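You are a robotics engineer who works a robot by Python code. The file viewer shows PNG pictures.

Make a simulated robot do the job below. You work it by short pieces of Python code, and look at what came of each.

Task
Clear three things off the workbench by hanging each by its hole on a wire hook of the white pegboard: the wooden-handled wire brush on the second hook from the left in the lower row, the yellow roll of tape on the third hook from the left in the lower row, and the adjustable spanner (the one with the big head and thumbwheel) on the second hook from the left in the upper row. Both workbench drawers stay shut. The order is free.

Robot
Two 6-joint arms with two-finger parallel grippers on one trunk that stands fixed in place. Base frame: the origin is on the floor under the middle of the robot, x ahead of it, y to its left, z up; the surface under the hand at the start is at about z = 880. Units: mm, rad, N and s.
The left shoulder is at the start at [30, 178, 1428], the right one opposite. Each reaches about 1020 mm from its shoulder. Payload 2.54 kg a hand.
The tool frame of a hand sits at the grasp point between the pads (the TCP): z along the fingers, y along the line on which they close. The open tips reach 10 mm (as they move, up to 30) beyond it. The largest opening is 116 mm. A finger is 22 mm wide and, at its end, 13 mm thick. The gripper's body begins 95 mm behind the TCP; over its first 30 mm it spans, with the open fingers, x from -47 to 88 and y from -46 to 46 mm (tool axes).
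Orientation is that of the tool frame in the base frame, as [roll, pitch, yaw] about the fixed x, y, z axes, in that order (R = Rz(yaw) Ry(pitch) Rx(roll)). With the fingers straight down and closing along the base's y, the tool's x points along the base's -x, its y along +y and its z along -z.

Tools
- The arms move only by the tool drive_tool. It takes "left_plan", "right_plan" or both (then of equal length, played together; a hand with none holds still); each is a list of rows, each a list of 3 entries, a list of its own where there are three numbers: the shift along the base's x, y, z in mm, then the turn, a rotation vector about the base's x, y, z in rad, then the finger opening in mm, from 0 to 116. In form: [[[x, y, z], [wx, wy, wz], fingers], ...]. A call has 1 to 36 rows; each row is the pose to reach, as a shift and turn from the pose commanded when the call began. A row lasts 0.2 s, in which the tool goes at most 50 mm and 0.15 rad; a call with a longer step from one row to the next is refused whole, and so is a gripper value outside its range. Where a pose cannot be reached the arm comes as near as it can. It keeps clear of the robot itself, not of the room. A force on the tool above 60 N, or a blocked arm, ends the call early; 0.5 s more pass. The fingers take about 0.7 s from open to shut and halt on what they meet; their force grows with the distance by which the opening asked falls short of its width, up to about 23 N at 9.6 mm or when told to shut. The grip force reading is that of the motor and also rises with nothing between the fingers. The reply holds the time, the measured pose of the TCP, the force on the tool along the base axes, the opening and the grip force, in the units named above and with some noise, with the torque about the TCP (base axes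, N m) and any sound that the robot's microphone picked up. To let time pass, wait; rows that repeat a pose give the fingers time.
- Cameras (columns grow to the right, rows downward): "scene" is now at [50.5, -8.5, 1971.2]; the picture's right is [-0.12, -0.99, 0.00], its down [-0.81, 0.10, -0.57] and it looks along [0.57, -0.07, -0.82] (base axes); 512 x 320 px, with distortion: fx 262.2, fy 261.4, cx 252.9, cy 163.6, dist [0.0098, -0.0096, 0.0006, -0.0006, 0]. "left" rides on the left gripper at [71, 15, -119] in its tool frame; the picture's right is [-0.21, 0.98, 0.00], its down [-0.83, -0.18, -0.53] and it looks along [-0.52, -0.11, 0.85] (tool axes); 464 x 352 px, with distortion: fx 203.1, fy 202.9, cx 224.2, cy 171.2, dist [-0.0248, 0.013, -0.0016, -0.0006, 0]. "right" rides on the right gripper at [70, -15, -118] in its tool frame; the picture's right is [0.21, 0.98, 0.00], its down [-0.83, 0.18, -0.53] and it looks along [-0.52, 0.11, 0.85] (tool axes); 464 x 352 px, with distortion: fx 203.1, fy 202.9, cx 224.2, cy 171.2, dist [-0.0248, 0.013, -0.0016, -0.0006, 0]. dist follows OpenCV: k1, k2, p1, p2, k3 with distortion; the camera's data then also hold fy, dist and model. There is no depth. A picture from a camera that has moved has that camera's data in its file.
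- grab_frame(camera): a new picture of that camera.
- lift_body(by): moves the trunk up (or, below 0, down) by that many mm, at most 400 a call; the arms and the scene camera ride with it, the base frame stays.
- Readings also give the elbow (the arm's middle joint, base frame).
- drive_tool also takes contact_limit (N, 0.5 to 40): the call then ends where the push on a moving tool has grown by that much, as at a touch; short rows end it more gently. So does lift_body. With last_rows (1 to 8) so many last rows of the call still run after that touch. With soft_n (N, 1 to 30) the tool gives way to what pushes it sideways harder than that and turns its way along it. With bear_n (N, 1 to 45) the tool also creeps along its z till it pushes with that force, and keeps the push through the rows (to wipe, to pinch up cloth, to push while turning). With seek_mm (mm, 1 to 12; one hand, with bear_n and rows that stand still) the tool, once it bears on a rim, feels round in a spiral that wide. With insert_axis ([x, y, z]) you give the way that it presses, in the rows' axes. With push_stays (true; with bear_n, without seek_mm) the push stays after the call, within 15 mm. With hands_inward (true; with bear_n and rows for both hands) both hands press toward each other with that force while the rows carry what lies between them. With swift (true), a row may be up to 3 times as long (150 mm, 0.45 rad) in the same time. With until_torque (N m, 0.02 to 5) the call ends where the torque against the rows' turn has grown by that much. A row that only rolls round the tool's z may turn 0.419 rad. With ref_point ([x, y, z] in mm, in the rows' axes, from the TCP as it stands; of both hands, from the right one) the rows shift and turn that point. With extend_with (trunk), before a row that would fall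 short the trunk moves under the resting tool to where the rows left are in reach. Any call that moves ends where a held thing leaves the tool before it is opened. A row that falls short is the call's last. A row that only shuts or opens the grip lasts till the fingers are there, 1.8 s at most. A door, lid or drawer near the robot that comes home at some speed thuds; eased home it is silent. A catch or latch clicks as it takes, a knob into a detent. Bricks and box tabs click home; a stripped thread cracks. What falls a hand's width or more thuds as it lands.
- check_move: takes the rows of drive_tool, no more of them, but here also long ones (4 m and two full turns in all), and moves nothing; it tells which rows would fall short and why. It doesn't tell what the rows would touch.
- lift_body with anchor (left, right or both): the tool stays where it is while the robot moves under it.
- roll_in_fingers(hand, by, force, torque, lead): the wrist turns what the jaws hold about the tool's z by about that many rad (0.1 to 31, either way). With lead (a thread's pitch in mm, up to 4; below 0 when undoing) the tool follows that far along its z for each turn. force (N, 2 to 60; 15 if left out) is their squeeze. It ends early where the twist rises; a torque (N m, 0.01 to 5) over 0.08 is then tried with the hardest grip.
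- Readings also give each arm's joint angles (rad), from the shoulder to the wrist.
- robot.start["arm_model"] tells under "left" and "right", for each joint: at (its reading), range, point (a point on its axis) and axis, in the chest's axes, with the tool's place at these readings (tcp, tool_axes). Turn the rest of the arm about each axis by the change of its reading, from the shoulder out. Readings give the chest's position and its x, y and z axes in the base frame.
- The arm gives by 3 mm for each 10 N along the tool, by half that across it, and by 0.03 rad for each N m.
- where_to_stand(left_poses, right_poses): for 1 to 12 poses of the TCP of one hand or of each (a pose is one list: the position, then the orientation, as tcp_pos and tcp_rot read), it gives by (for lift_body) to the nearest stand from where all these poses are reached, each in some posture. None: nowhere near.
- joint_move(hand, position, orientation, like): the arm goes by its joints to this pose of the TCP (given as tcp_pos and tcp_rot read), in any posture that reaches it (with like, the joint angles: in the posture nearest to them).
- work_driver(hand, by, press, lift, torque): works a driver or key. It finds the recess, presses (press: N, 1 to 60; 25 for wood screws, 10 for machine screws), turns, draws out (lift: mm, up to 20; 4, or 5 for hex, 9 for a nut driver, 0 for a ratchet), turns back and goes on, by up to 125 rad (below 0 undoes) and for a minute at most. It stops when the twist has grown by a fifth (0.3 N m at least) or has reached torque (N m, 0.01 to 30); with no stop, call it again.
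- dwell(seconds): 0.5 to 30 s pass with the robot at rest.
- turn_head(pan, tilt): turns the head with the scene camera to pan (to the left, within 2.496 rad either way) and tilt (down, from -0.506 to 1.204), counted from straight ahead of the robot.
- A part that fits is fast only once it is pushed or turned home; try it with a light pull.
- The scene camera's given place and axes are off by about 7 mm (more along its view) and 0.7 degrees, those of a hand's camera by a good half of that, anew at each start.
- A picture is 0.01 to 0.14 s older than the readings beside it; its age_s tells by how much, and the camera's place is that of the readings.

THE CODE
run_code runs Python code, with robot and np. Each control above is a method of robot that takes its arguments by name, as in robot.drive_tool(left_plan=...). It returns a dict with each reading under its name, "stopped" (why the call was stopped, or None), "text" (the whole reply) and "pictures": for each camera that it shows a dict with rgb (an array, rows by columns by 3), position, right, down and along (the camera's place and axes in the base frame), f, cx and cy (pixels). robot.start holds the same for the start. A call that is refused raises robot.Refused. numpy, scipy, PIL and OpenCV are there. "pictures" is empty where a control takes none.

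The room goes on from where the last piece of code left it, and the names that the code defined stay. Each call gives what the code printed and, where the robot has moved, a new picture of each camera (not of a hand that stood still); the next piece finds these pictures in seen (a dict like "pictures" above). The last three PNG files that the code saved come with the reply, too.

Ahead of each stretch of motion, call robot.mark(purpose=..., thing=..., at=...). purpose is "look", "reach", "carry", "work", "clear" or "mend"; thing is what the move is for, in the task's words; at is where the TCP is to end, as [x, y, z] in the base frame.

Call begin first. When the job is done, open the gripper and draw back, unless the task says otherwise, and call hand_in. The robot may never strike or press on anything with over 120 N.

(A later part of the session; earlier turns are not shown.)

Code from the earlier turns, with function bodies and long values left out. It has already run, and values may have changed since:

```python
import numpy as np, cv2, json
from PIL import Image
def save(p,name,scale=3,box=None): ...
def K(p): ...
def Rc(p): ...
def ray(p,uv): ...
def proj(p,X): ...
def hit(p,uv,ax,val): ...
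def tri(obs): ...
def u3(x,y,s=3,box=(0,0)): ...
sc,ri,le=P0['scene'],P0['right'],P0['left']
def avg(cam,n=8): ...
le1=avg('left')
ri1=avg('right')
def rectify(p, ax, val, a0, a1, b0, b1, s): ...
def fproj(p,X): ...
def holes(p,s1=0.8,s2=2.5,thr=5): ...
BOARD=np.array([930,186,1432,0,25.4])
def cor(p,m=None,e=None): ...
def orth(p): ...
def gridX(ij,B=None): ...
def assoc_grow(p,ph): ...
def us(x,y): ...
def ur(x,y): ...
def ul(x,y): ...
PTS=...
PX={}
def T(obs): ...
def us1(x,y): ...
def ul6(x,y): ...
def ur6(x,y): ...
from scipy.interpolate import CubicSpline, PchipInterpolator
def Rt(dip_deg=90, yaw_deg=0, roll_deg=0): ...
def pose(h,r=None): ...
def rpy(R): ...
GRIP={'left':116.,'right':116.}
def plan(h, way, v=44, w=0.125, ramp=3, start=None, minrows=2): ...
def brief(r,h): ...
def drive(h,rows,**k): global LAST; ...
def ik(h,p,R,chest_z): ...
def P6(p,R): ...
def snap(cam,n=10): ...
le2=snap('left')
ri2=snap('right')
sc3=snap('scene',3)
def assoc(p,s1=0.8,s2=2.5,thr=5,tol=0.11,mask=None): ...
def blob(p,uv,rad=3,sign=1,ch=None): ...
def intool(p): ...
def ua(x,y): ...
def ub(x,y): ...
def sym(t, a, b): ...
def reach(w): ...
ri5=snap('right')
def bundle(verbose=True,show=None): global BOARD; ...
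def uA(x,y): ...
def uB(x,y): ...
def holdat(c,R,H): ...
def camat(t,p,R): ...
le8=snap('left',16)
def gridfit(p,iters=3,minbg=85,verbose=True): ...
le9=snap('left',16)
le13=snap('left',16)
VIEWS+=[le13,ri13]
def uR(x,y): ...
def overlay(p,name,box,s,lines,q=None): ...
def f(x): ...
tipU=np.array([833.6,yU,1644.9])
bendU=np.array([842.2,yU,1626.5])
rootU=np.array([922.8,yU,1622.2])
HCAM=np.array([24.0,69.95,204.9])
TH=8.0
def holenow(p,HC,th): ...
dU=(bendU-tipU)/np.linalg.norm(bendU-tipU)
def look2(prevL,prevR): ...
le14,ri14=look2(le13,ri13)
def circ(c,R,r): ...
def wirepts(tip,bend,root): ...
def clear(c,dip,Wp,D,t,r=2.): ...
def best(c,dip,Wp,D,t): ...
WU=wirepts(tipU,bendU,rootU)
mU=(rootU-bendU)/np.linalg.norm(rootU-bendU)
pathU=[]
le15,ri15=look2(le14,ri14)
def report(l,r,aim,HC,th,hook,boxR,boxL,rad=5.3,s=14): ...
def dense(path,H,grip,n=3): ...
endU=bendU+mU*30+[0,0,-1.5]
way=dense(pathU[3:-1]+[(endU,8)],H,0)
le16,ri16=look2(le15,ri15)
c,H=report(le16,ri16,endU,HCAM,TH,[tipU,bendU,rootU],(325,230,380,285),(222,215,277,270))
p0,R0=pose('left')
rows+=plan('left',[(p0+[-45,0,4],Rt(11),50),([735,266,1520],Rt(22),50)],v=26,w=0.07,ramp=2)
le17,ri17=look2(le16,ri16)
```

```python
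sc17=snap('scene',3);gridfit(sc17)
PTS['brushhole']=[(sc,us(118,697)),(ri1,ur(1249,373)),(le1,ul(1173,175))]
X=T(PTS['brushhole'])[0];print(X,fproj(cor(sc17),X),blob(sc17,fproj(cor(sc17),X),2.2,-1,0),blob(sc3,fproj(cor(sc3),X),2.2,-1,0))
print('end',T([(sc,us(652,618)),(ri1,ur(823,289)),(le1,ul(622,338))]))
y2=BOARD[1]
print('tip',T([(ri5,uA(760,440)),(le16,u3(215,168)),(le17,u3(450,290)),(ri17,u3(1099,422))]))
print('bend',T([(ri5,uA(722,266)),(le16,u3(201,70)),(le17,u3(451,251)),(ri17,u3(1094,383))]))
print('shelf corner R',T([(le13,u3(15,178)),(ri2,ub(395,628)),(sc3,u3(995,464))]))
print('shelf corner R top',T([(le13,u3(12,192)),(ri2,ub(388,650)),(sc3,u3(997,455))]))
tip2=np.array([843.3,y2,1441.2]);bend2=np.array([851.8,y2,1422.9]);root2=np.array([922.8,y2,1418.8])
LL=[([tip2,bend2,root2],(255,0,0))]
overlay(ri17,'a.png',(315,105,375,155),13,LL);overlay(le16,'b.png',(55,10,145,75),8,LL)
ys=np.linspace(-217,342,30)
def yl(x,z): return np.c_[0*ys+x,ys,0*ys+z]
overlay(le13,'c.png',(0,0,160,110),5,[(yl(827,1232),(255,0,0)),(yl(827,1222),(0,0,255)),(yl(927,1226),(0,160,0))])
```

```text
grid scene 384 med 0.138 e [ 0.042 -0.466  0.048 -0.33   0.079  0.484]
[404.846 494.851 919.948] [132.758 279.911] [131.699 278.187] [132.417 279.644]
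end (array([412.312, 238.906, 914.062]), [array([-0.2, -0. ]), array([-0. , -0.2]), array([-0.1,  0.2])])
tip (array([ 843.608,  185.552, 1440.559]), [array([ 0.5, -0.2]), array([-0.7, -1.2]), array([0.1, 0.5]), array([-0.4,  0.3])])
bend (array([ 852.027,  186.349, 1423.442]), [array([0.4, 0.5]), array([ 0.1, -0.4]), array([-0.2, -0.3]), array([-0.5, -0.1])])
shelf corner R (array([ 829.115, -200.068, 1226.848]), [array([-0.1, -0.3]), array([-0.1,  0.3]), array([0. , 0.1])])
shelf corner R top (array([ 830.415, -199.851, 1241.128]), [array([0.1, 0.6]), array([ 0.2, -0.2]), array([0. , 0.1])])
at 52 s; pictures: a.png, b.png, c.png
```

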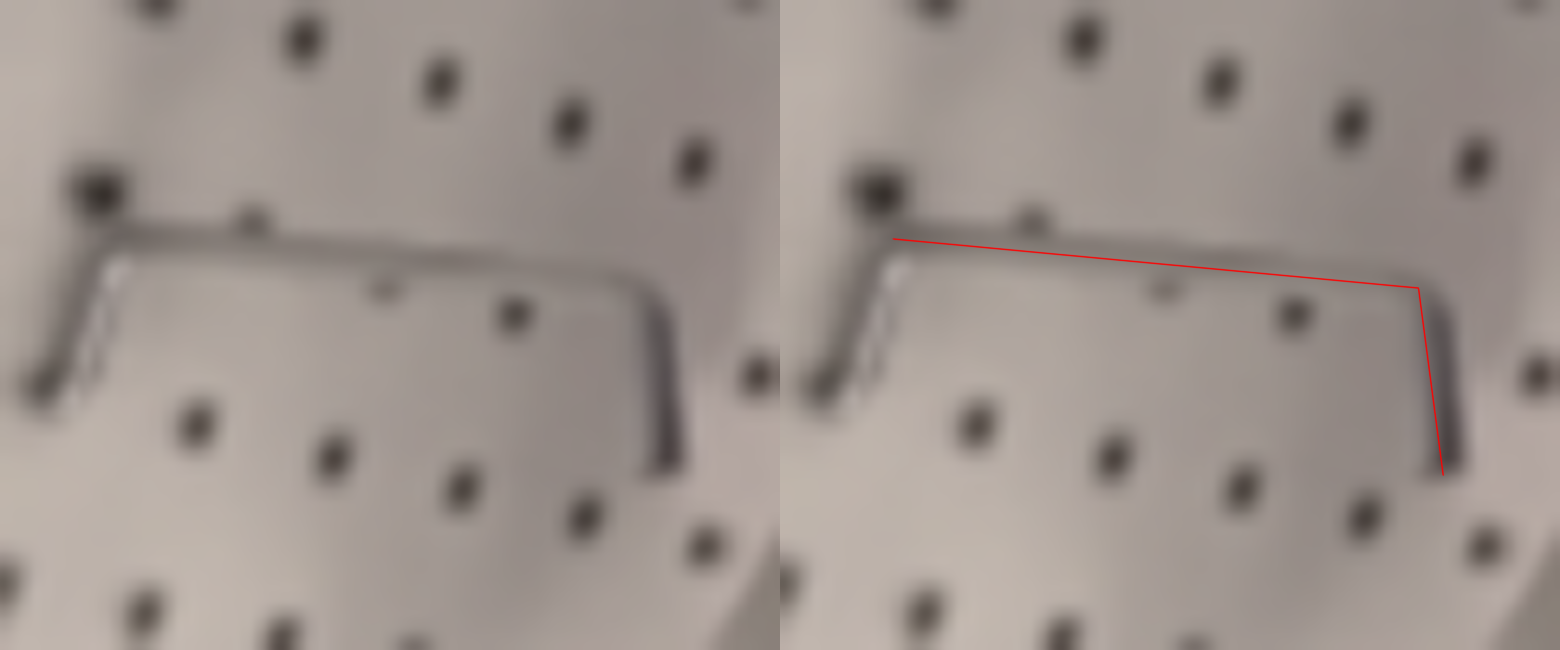

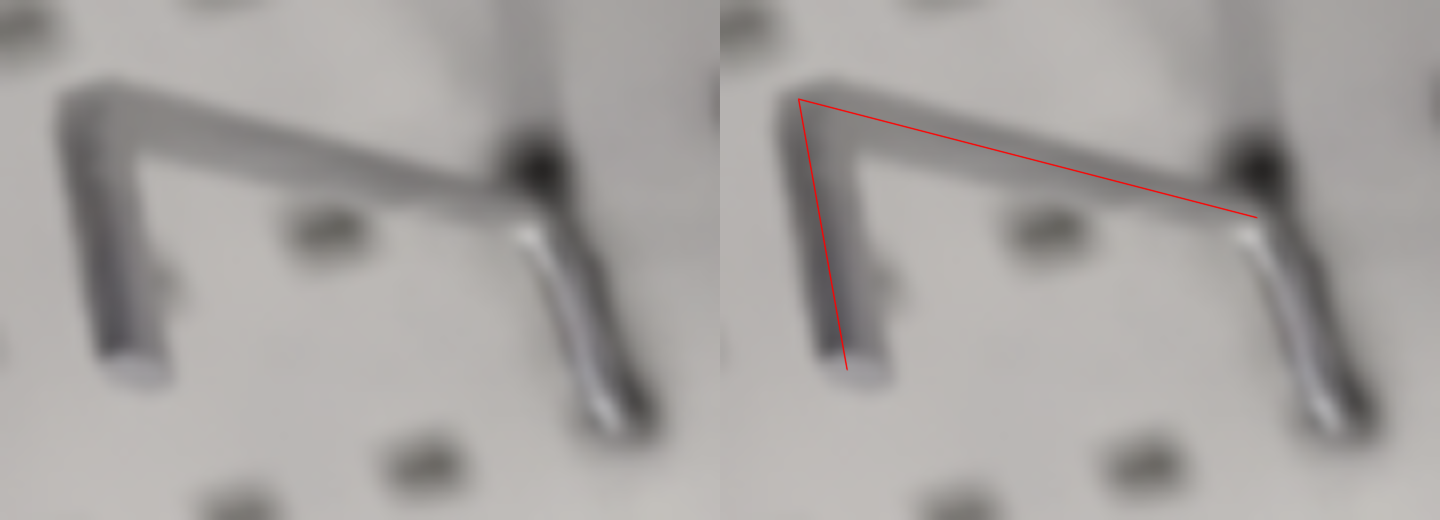

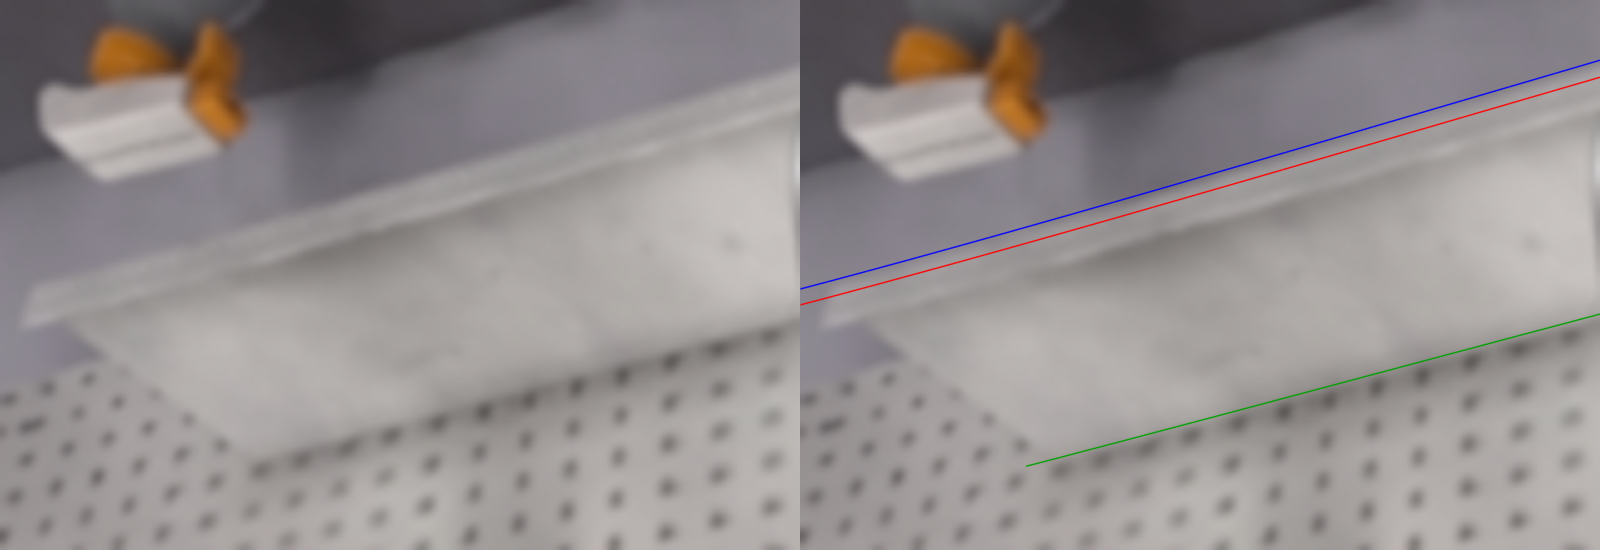

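```python
robot.mark(purpose="reach",thing="wooden-handled wire brush",at=[408,398,925])
rows=plan('left',[([640,295,1470],Rt(42,12),52),([470,375,1260],Rt(80,70),56),([408,398,1105],Rt(90,91.6),58)],v=44,w=0.135)
print(len(rows),robot.check_move(left_plan=rows)['text'])
drive('left',rows)
le18=snap('left',16)
LAST=robot.lift_body(by=-110,anchor='right');print(LAST['text'])
le19=snap('left',16);ri19=snap('right',16);sc19=snap('scene',3)
save(le18,'a.png',2);save(le19,'b.png',3)
```

```text
19 every row is in reach
t 55.8 stopped None
   left_tcp_pos: [406.7, 397.7, 1106.8]
   left_tcp_rot: [-3.138, -0.001, -1.541]
   left_contact_force: [0.0, 0.0, 0.2]
   left_ft_torque: [0.0, -0.03, 0.01]
   left_grip_width: 56.3
   left_gripper_force: 0.0
   left_joint angles: [0.532, 0.506, 0.0, 2.628, 0.003, 1.566, 1.066]
   left_elbow: [176.8, 265.4, 1639.5]
   left joints allow a turn about the tool's z of: [4.014, -1.92]
   chest position: [3.9, 1.0, 1326.5]
   stops so far: 1, the hardest at 104 N
time_s: 58.2
left_tcp_pos: [406.7, 398.4, 995.4]
left_tcp_rot: [-3.14, -0.001, -1.541]
left_contact_force: [0.2, 0.0, 0.0]
left_ft_torque: [-0.01, -0.01, 0.0]
left_grip_width: 56.3
left_gripper_force: 0.1
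left_joint angles: [0.532, 0.51, 0.0, 2.63, 0.003, 1.567, 1.066]
left_elbow: [176.3, 268.6, 1527.1]
right_tcp_pos: [790.7, -18.2, 1490.1]
right_tcp_rot: [3.137, 1.186, -2.9]
right_contact_force: [0.2, 0.5, 0.1]
right_ft_torque: [0.02, 0.01, 0.01]
right_grip_width: 75.5
right_gripper_force: 0.1
right_joint angles: [-0.188, 0.347, 0.0, 1.466, 0.138, 0.387, -0.147]
right_elbow: [147.8, -157.3, 1551.6]
trunk travel left (down, up): [-267.0, 273.0]
chest position: [3.9, 0.7, 1216.5]
chest axes: [[1.0, 0.0, -0.0028], [0.0, 1.0, -0.001], [0.0028, 0.001, 1.0]]
head pan, tilt: [0.12, 0.761]
stops so far: 1, the hardest at 104 N
at 58 s; pictures: scene, left, a.png, b.png
```

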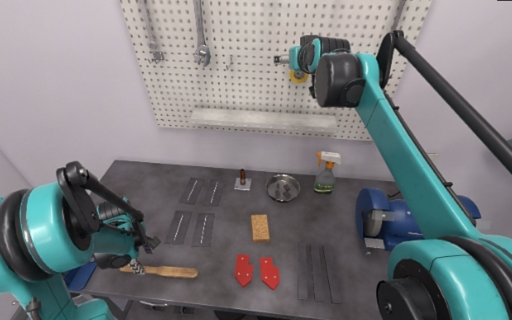

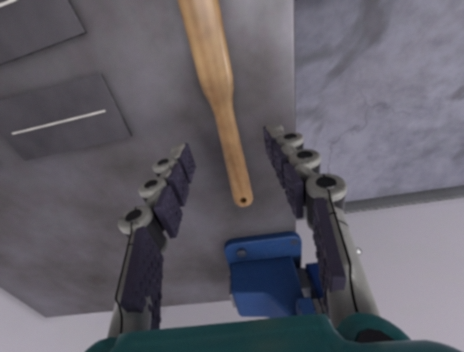

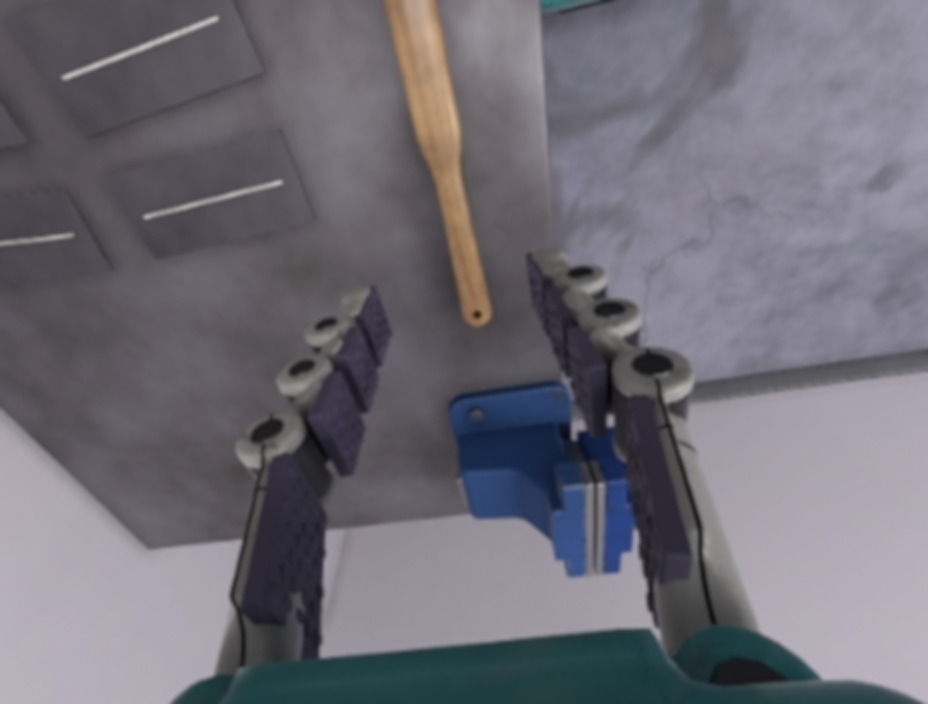

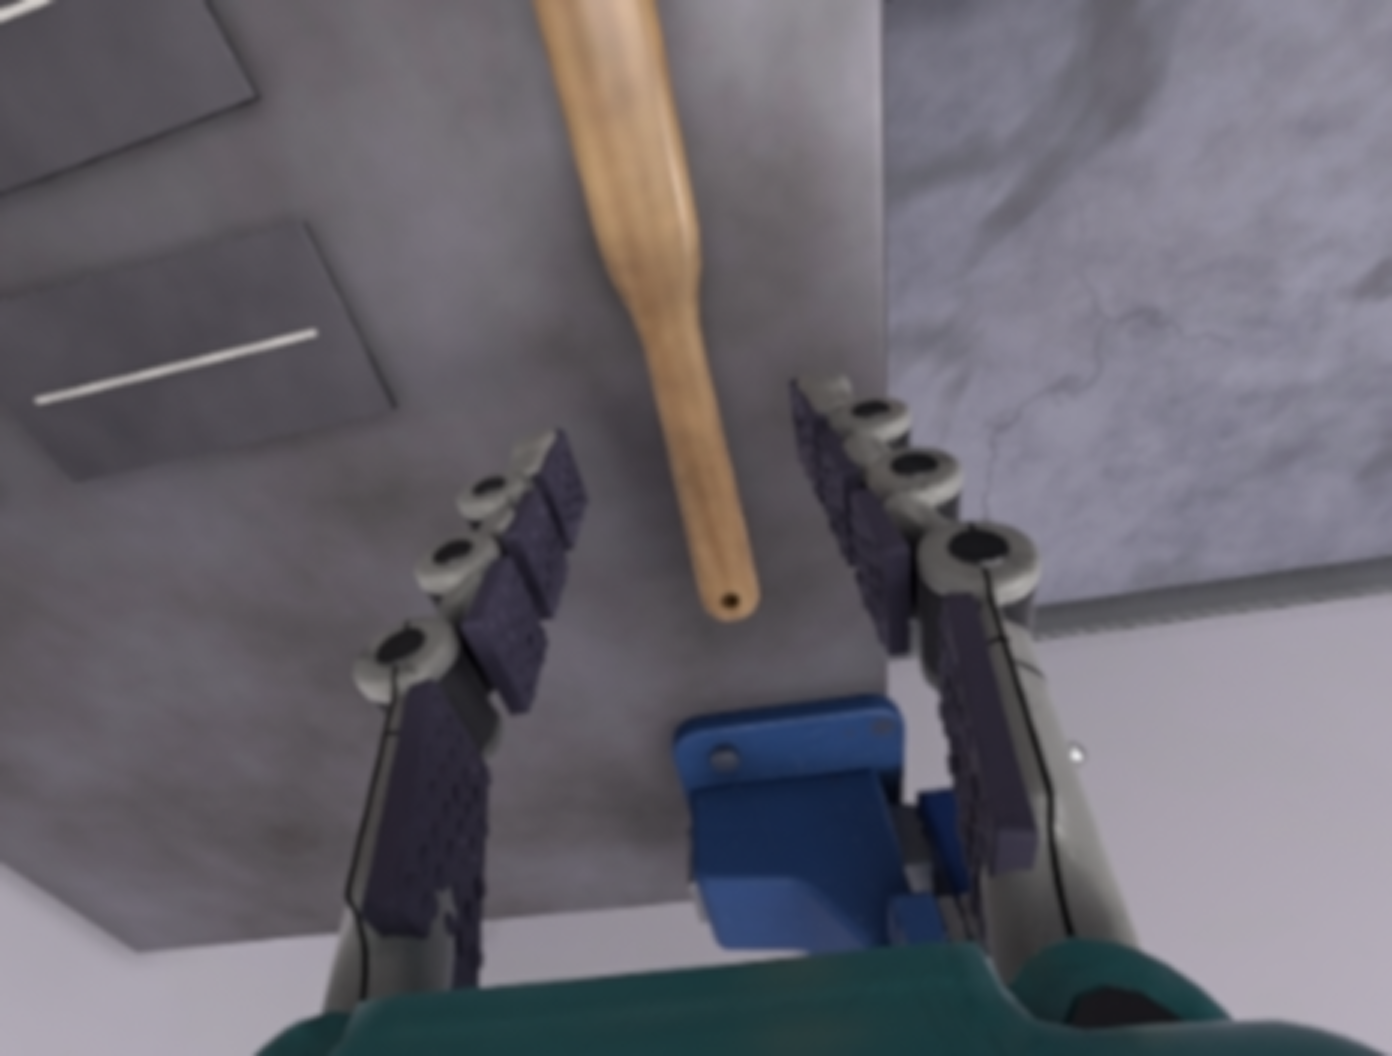

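```python
gridfit(sc19);ri19['e']=ri17['e'].copy();gridfit(ri19)
VIEWS+=[le16,le17,le18,le19]
PTS['brushhole']+=[(le18,blob(le18,u3(477,315,2),3.5,-1,0)),(le19,blob(le19,u3(731,600),5,-1,0))]
PTS['weld1'].append((le18,u3(63,78,2)))
PTS['weld5']=[(le8,u3(1257,490)),(le18,u3(143,218,2)),(le19,u3(35,402))]
PTS['weld6']=[(le8,u3(1370,127)),(le18,u3(283,182,2)),(le19,u3(317,332))]
PTS['weld7']=[(le8,u3(995,217)),(le9,u3(1111,217)),(le18,u3(218,19,2))]
PTS['weld3'].append((le18,u3(74,236,2)))
bundle(show=['brushhole','weld1','weld3','weld5','weld6','weld7','tipU'])
Image.fromarray(np.vstack([rectify(cor(p),2,PX['brushhole'][2],530,220,440,375,4) for p in (le18,le19,sc,sc3,sc19,ri1,le2)])).save('a.png')
save(le19,'b.png',20,(225,180,263,215))
q=cor(le16);a=u3(62,200,8,(55,10));b=u3(139,187,8,(55,10));print('wire d',np.arccos(ray(q,a)@ray(q,b))*np.linalg.norm((tip2+bend2*2)/3-q['position']))
```

```text
grid scene 288 med 0.136 e [-0.43  -1.416 -0.518 -1.383  0.518  0.588]
grid right 310 med 0.271 e [ 0.292  1.069 -1.183 -0.162  0.879  0.36 ]
board [ 926.561  183.773 1437.386   -0.      25.402] -0.322841722284888 [0.473 0.792 0.561 0.001 0.01 ]
scene [ 0.252  3.672 -7.61   0.016  4.443  7.569] [1.049 0.976 0.769 1.311 1.393 1.308]
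left [-1.773  1.877  6.365 -0.327 -0.546  1.805] [0.639 0.544 0.578 0.939 1.053 0.882]
right [ -1.029  -4.024 -10.72  -12.14    3.542   9.275] [0.793 0.596 0.592 0.889 1.086 0.824]
scene e [-0.074 -0.065 -0.6   -0.074  0.095  0.169] (345, 0.103)
scene e [ 0.036  0.136  0.226 -0.039  0.053 -0.106] (440, 0.096)
left e [ 0.138  0.134  0.297 -0.262 -0.418  0.504] (312, 0.126)
right e [ 0.542  0.182  1.081  0.24   0.18  -0.716] (277, 0.096)
left e [-0.191  0.34  -0.861 -1.429  0.75   0.357] (239, 0.123)
right e [-0.441  0.392  1.143 -2.328 -1.733 -0.301] (174, 0.101)
scene e [0.046 0.041 0.261 0.114 0.065 0.282] (496, 0.107)
right e [-0.197  0.507  0.247 -0.723 -0.463  0.68 ] 
right e [-0.268 -0.659  0.384  0.635 -1.206  0.137] 
right e [-0.493  0.312 -0.533  0.979  0.65  -0.477] (338, 0.237)
right e [-0.72  -0.58  -1.529  1.265  0.75  -0.584] (199, 0.343)
right e [ 0.756  0.213 -0.835 -0.898  1.23   1.025] (341, 0.222)
left e [0.013 0.034 0.234 0.316 0.152 0.389] 
left e [ 0.017  0.071 -0.214 -0.055 -0.845 -0.981] 
left e [-0.139 -0.777 -0.494  1.478  1.293 -0.246] 
left e [ 0.457 -1.067 -0.691 -0.858 -0.655  0.438] 
left e [-0.006 -1.047  0.303  1.206  0.405 -0.995] 
left e [-0.272  1.162  0.063 -0.178 -1.231  0.949] (343, 0.19)
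right e [ 0.792 -0.761 -0.319 -0.374  0.867  1.112] (341, 0.222)
left e [ 0.423  0.167  1.225 -1.258  1.817  0.982] (139, 0.292)
left e [ 0.421  0.768  1.227  0.844  1.047 -0.237] (276, 0.24)
left e [-0.107  0.325 -0.254  0.065 -0.13  -0.942] 
left e [-1.001 -0.043 -0.386  0.097 -2.395 -0.04 ] 
weld1 [660.38  275.581 884.317] [0.816 0.738 0.865] [[-0.4, 0.2], [0.1, 0.1], [0.1, -0.0], [-0.2, 0.1], [0.1, -0.1], [0.0, -0.2], [0.0, -0.1], [-0.4, 0.2]]
weld3 [728.977 375.393 883.292] [1.152 1.018 0.979] [[0.3, 0.0], [-0.1, -0.1], [0.0, 0.1], [0.0, -0.1]]
tipU [ 833.527  260.425 1643.757] [3.006 4.855 2.706] [[-0.1, 0.2], [0.1, -0.3]]
brushhole [404.242 492.922 920.514] [0.723 1.292 2.116] [[0.1, 0.0], [0.1, 0.2], [0.0, -0.2], [0.1, -0.0], [-0.1, -0.0]]
weld5 [661.157 372.798 884.298] [1.055 0.879 1.057] [[-0.0, 0.1], [0.3, -0.0], [-0.1, 0.1]]
weld6 [537.433 368.315 884.083] [0.71  0.812 1.031] [[-0.0, -0.1], [-0.5, 0.1], [0.1, -0.0]]
weld7 [537.965 265.135 883.521] [0.655 0.685 1.066] [[-0.1, 0.1], [0.1, 0.1], [0.3, -0.1]]
wire d 5.052470646535663
at 58 s; pictures: a.png, b.png
```

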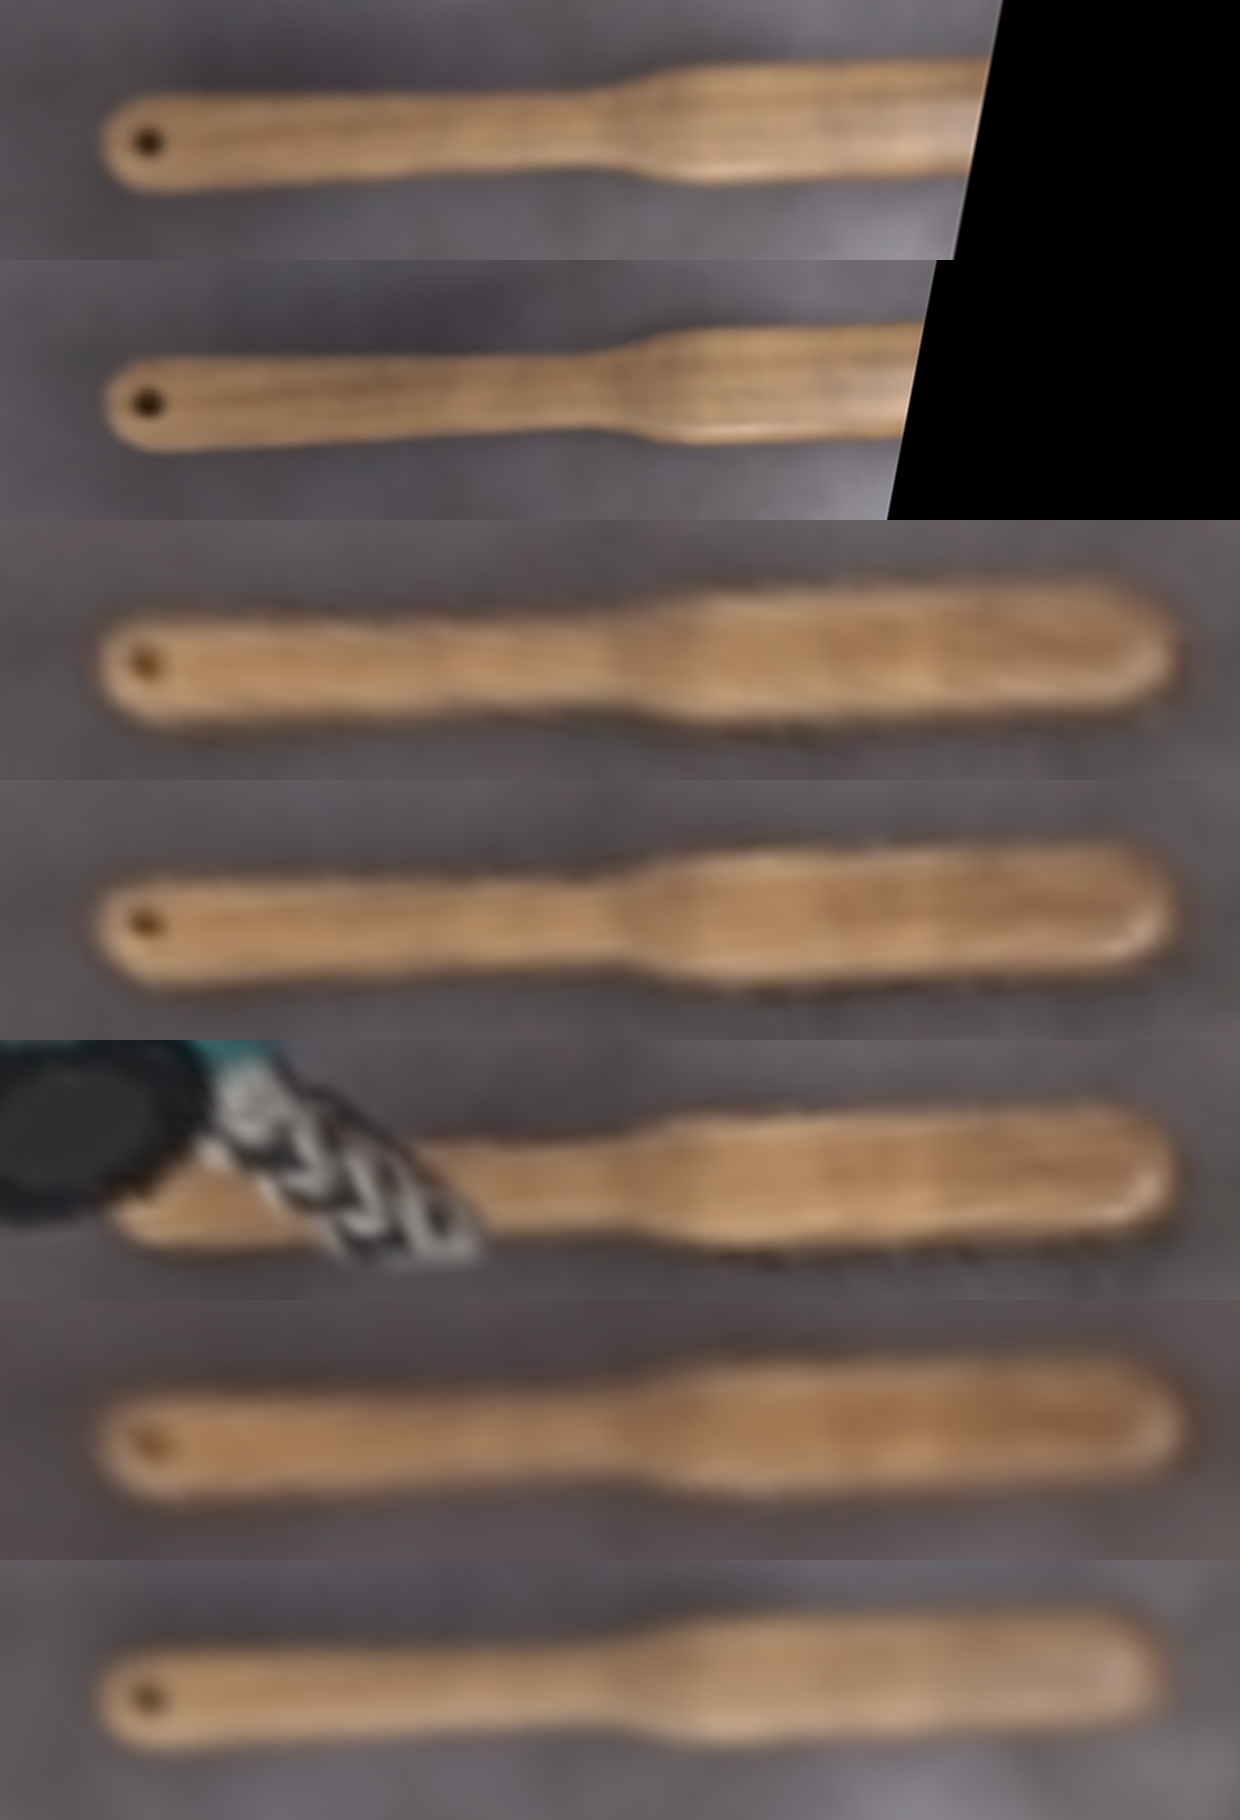

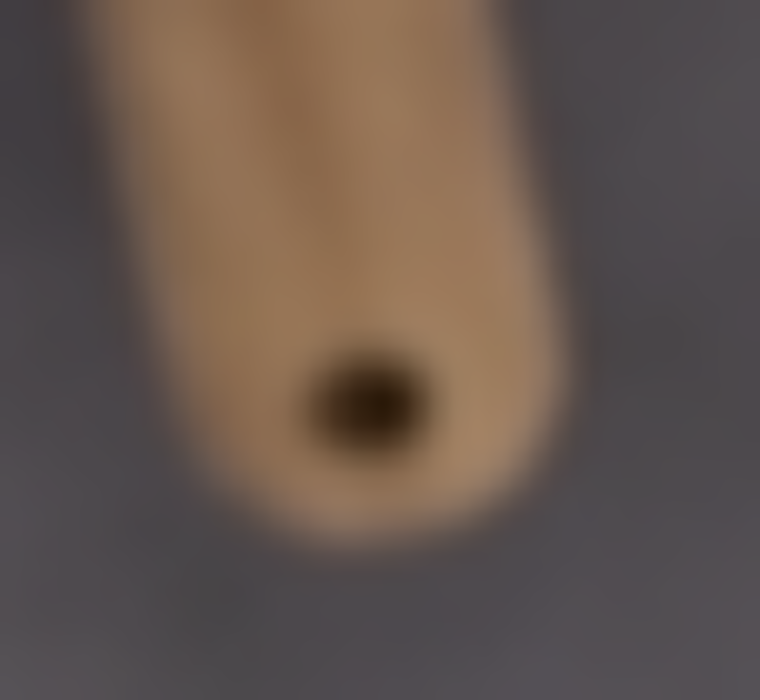

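```python
tgt=[406.4,425,931]
robot.mark(purpose="reach",thing="wooden-handled wire brush",at=tgt)
rows=plan('left',[([406.4,423,960],Rt(90,91.8),46),(tgt,Rt(90,91.8),42)],v=5,ramp=2)
print(len(rows),robot.check_move(left_plan=rows)['text'])
drive('left',rows,contact_limit=4)
le20=snap('left',16)
u=fproj(cor(le20),PX['brushhole']);b=blob(le20,u,6,-1,0)
print(u,b,le20['rgb'][int(b[1]),int(b[0])],le20['rgb'][int(b[1])-12,int(b[0])])
save(le20,'a.png',3)
```

```text
17 every row is in reach
t 62.1 stopped None
   left_tcp_pos: [405.4, 424.9, 930.9]
   left_tcp_rot: [3.14, 0.002, -1.542]
   left_contact_force: [0.5, -0.2, 0.6]
   left_ft_torque: [-0.03, 0.01, -0.02]
   left_grip_width: 40.6
   left_gripper_force: 0.0
   left_joint angles: [0.581, 0.721, 0.0, 2.786, -0.002, 1.569, 1.018]
   left_elbow: [224.3, 306.7, 1485.2]
   left joints allow a turn about the tool's z of: [4.014, -1.92]
   chest position: [4.1, 1.0, 1216.4]
   stops so far: 1, the hardest at 104 N
[244.389 224.998] [244.686 224.852] [42 27 13] [145 112  84]
at 62 s; pictures: scene, left, a.png
```

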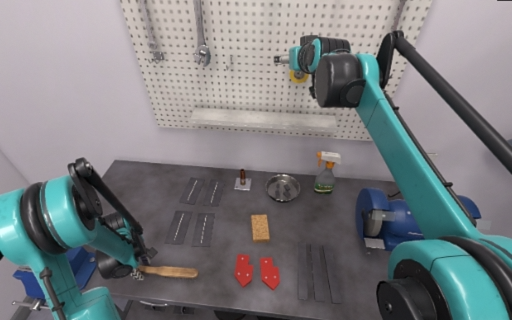

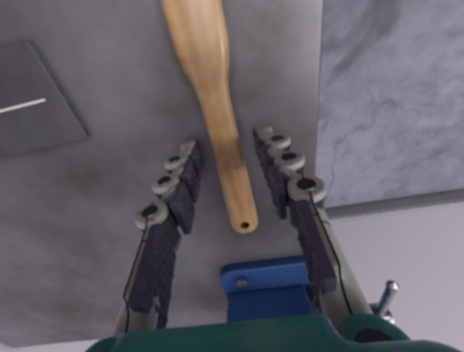

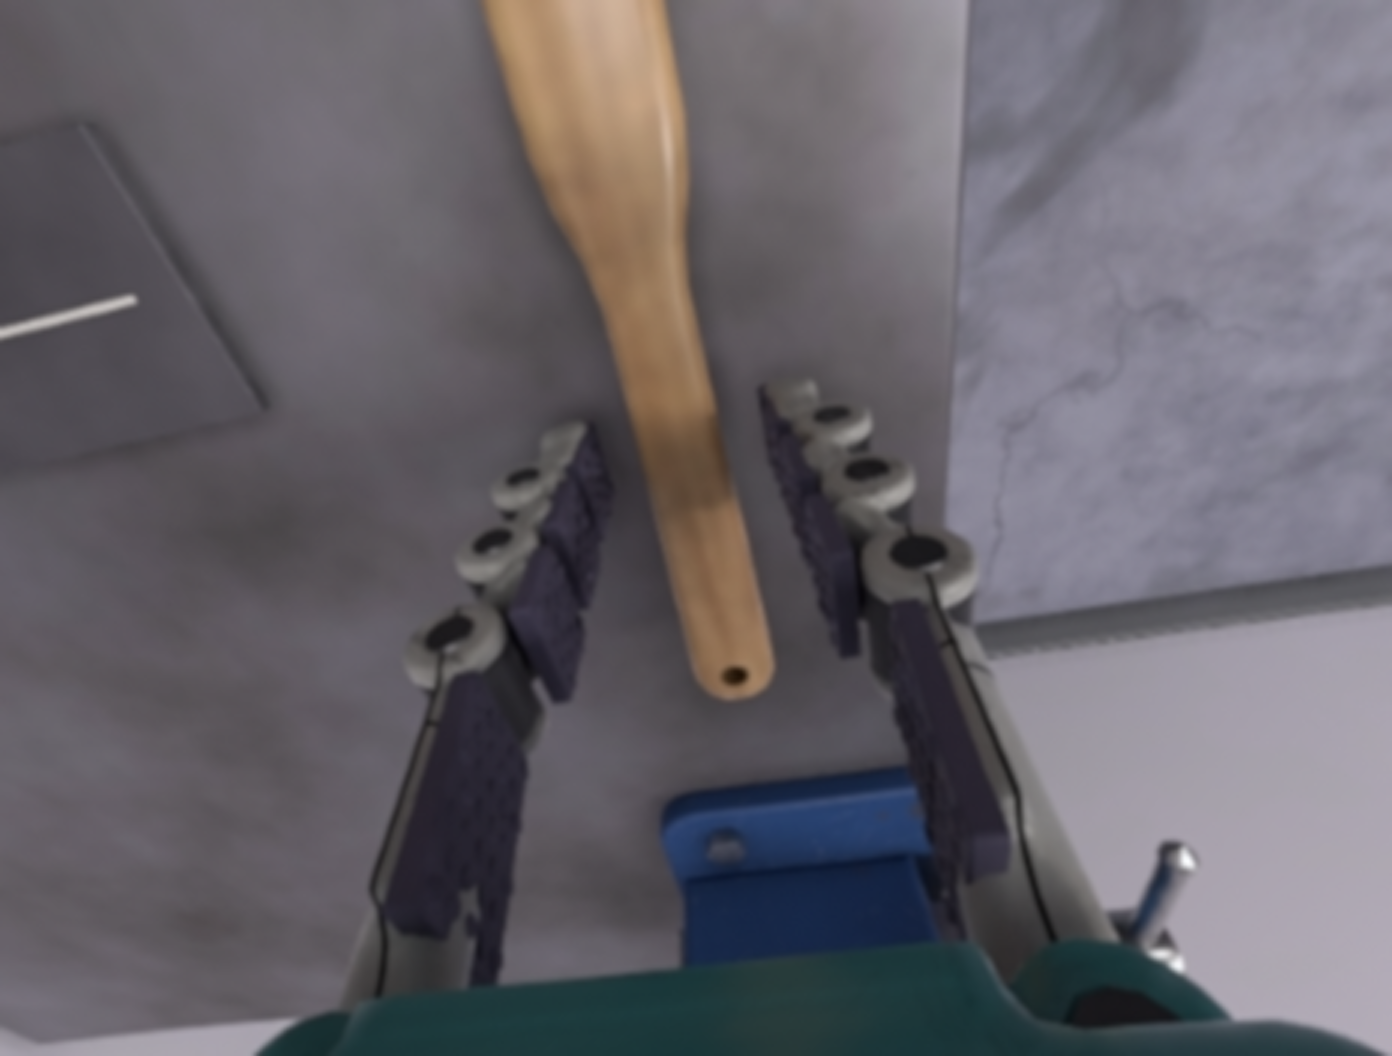

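```python
drive('left',[[[0.8,0,0],[0,0,0],0]])
le21=snap('left',24);hb21=blob(le21,b,6,-1,0);print(hb21)
robot.mark(purpose="carry",thing="wooden-handled wire brush",at=[820,185,1362])
p0,R0=pose('left')
rows=plan('left',[(p0+[2,-1,40],Rt(90,91),0),(p0+[15,-8,100],Rt(90,84),0)],v=36,ramp=2)
drive('left',rows)
le22=snap('left',24);print(blob(le22,hb21,6,-1,0))
sc22=snap('scene',3)
save(le22,'a.png',3);save(le22,'b.png',20,(226,205,264,240));save(sc22,'c.png',8,(70,200,250,320))
```

```text
t 63.0 stopped None
   left_tcp_pos: [408.6, 425.6, 931.0]
   left_tcp_rot: [3.139, 0.0, -1.543]
   left_contact_force: [0.2, 0.6, 0.0]
   left_ft_torque: [0.02, 0.03, -0.03]
   left_grip_width: 20.3
   left_gripper_force: 23.1
   left_joint angles: [0.579, 0.723, 0.0, 2.784, -0.002, 1.571, 1.019]
   left_elbow: [224.3, 306.7, 1485.2]
   left joints allow a turn about the tool's z of: [4.014, -1.92]
   chest position: [4.0, 0.9, 1216.4]
   stops so far: 1, the hardest at 104 N
[244.107 224.995]
t 64.6 stopped None
   left_tcp_pos: [422.9, 417.6, 1032.1]
   left_tcp_rot: [-3.136, 0.001, -1.671]
   left_contact_force: [0.3, -0.3, -1.2]
   left_ft_torque: [0.09, -0.03, -0.02]
   left_grip_width: 20.3
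   left_gripper_force: 23.1
   left_joint angles: [0.55, 0.45, 0.0, 2.484, 0.002, 1.562, 0.922]
   left_elbow: [161.3, 259.0, 1538.4]
   left joints allow a turn about the tool's z of: [3.84, -2.094]
   chest position: [4.1, 0.8, 1216.4]
   stops so far: 1, the hardest at 104 N
[244.257 225.59 ]
at 65 s; pictures: scene, left, a.png, b.png, c.png
```

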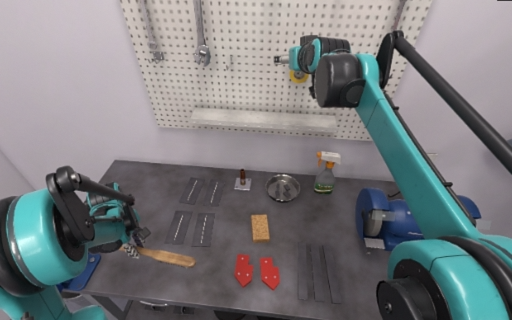

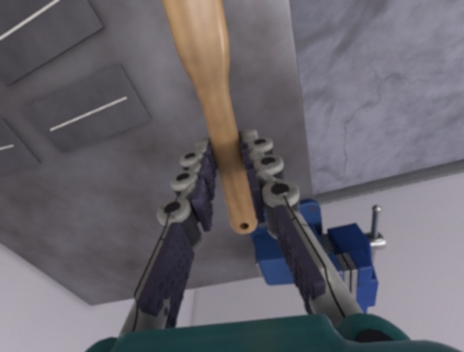

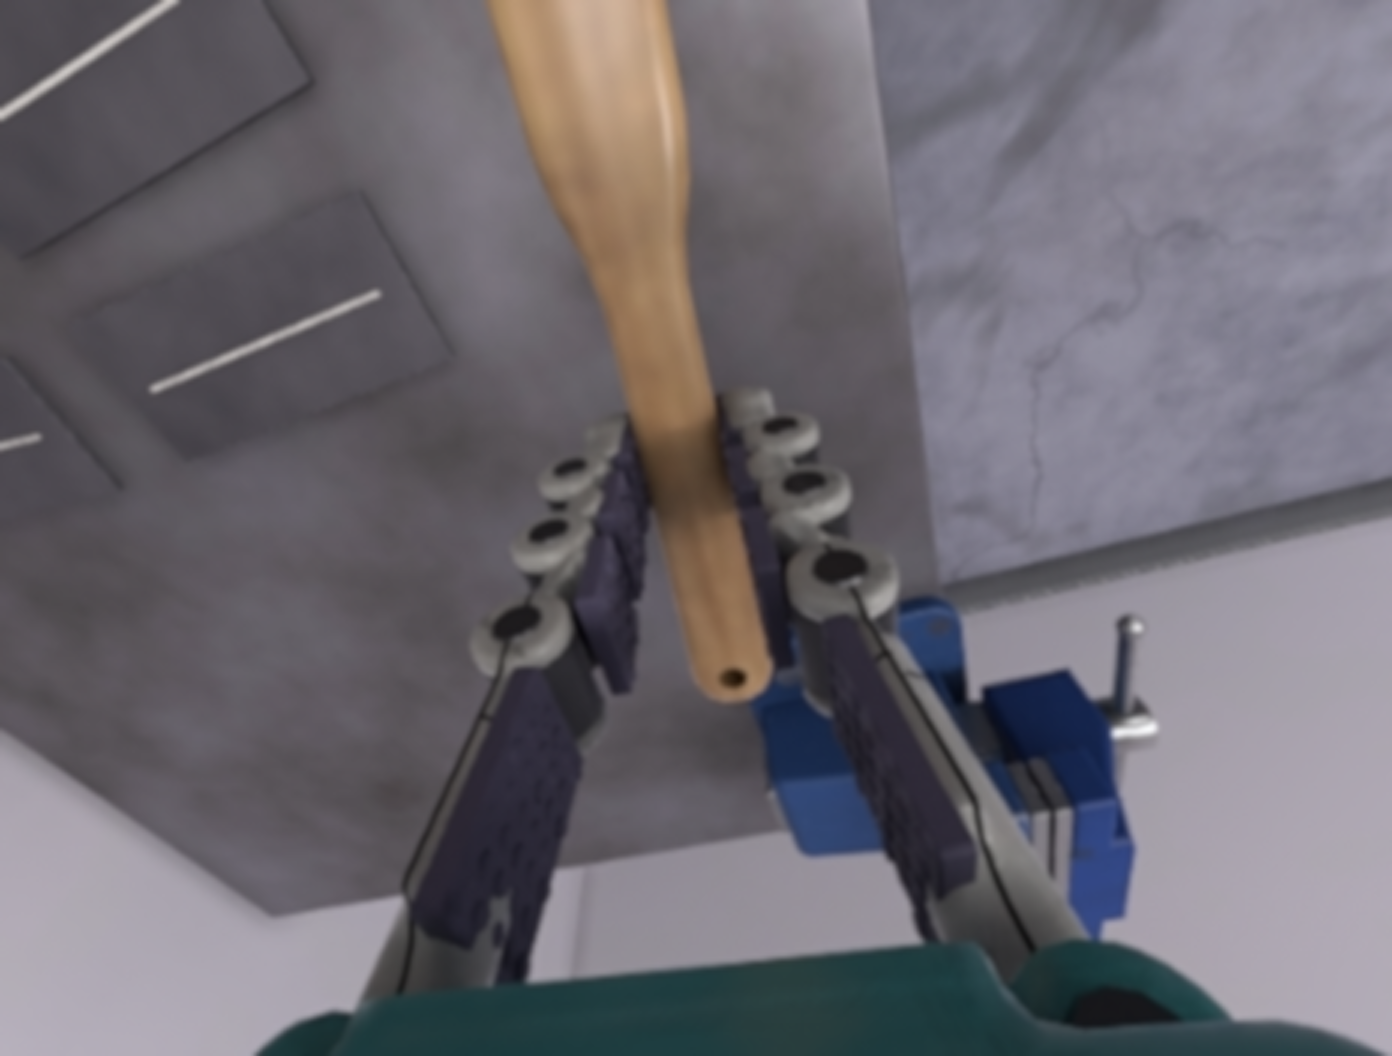

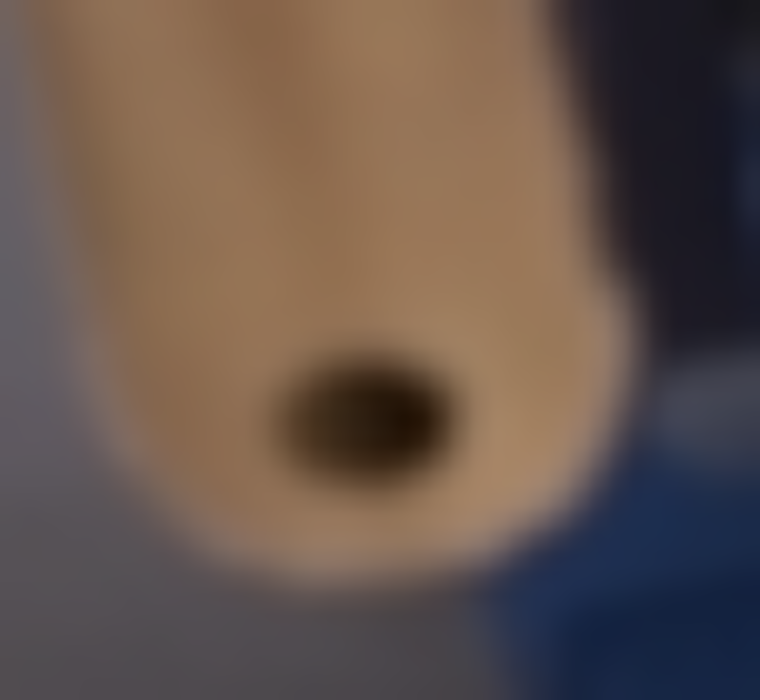

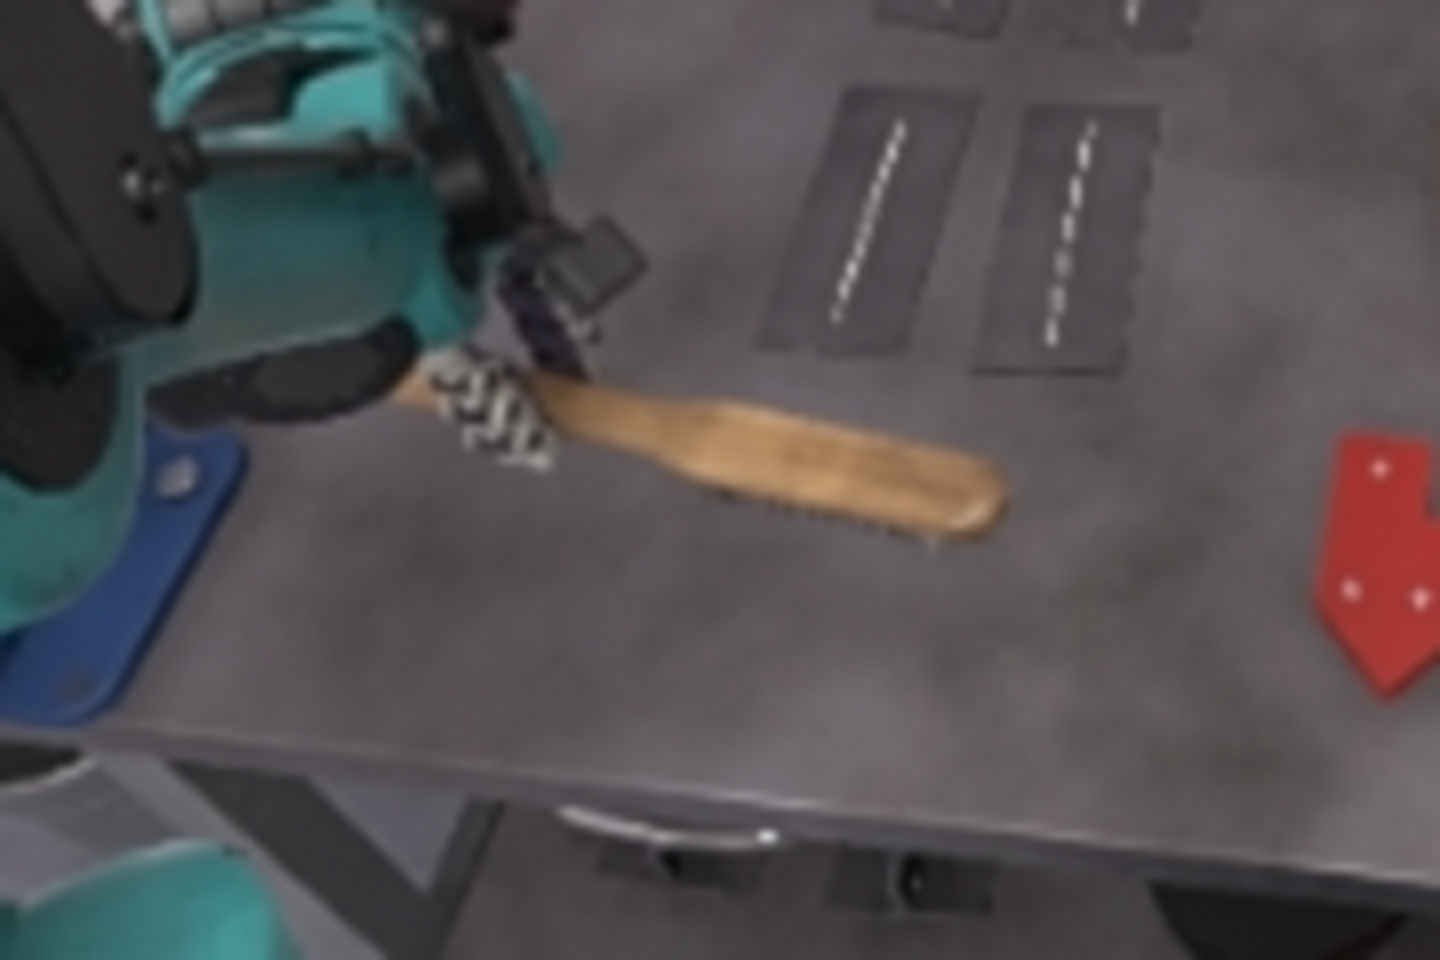

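```python
shift=BOARD[:3]-np.array([926.935,185.294,1438.604])
tip2=np.array([843.3,185.294,1441.2])+shift;bend2=np.array([851.8,185.294,1422.9])+shift;root2=np.array([922.8,185.294,1418.8])+shift
q=cor(le20);hb=blob(le22,hb21,6,-1,0)
d=np.linalg.norm(PX['brushhole']-q['position']);BCAM=Rc(q)@ray(q,hb)*d;BTH=14.
print(BCAM,[holenow(p,BCAM,BTH)[1] for p in (le13,le14,le15,le17,le20,le21,le22)])
H=np.mean([holenow(p,BCAM,BTH)[1] for p in (le13,le17,le20,le21,le22)],axis=0)
d2=(bend2-tip2)/np.linalg.norm(bend2-tip2)
R=Rt(62);pre=holdat(tip2-d2*(18+7),R,H);print(pre,ik('left',pre,R,1216.4))
robot.mark(purpose="carry",thing="wooden-handled wire brush",at=[820,184,1362])
rows=plan('left',[([520,350,1200],Rt(85,50),0),([690,215,1400],Rt(68,8),0),(pre,R,0)],v=40,w=0.125,ramp=4)
print(len(rows),robot.check_move(left_plan=rows)['text'])
```

```text
[ 17.273  46.886 174.31 ] [array([-68.333,   0.473,  16.675]), array([-68.155,   1.242,  16.381]), array([-68.858,   0.602,  17.184]), array([-67.015,   0.861,  15.423]), array([-68.316,  -1.013,  17.165]), array([-66.78 ,   1.075,  16.507]), array([-66.996,  -0.602,  17.633])]
[ 764.975  183.614 1445.7  ] [  0.009   0.864   0.864  -0.005   1.082 683.895]
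18 left hand would fall short: row 18 (row 18: the arm is stretched; short by 5.0 mm and 0.0 rad; the last pose is in reach with the trunk moved by 100.0 mm; with extend_with the robot looks for a place from which the rows are in reach)
at 65 s; pictures: scene
```

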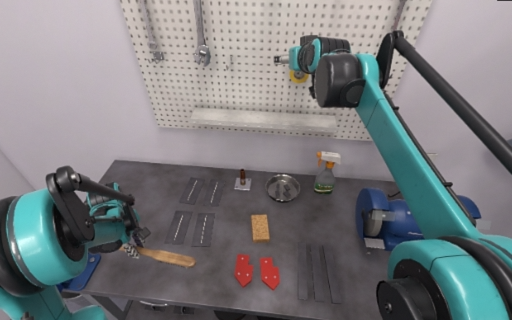

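```python
LAST=robot.lift_body(by=130,anchor='right');brief(LAST,'left')
rows=plan('left',[([530,345,1280],Rt(83,48),0),([695,212,1420],Rt(67,7),0),(pre,R,0)],v=40,w=0.125,ramp=4)
print(len(rows),robot.check_move(left_plan=rows)['text'])
drive('left',rows)
le23,ri23=look2(le17,ri17)
sc23=snap('scene',3)
print(blob(le23,hb,6,-1,0),hb)
c,H=report(le23,ri23,tip2-d2*25,BCAM,BTH,[tip2,bend2,root2],(345,120,400,180),(218,190,273,250),rad=4)
save(ri23,'c.png',3)
```

```text
t 67.1 stopped None
   left_tcp_pos: [420.6, 417.2, 1160.8]
   left_tcp_rot: [-3.134, 0.003, -1.669]
   left_contact_force: [-0.5, -0.6, -1.4]
   left_ft_torque: [0.14, -0.03, 0.0]
   left_grip_width: 20.3
   left_gripper_force: 23.0
   left_joint angles: [0.55, 0.449, 0.0, 2.484, 0.002, 1.56, 0.92]
   left_elbow: [160.2, 257.4, 1668.7]
   chest position: [4.2, 1.8, 1347.1]
   stops so far: 1, the hardest at 104 N
17 every row is in reach
t 71.0 stopped None
   left_tcp_pos: [766.9, 181.8, 1446.3]
   left_tcp_rot: [3.14, 0.484, 3.14]
   left_contact_force: [0.3, -0.4, -1.5]
   left_ft_torque: [-0.01, -0.04, -0.01]
   left_grip_width: 20.3
   left_gripper_force: 22.6
   left_joint angles: [0.005, 0.572, 0.0, 1.508, 0.002, 1.082, -0.007]
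   left_elbow: [221.0, 175.0, 1644.0]
   left joints allow a turn about the tool's z of: [2.967, -2.967]
   chest position: [4.2, 0.1, 1347.6]
   stops so far: 1, the hardest at 104 N
grid left 189 med 0.284 e [ 0.308  1.109 -0.11  -0.532  0.598  1.06 ]
grid right 295 med 0.276 e [ 1.227  1.283 -1.66  -0.057 -0.18   2.813]
[243.872 226.19 ] [244.257 225.59 ]
hole [ 834.637  182.755 1463.019] aim [ 832.395  183.773 1462.656] err tool [-2.155 -1.015  0.721] H [-67.735   1.036  16.722]
at 71 s; pictures: scene, left, a.png, b.png, c.png
```

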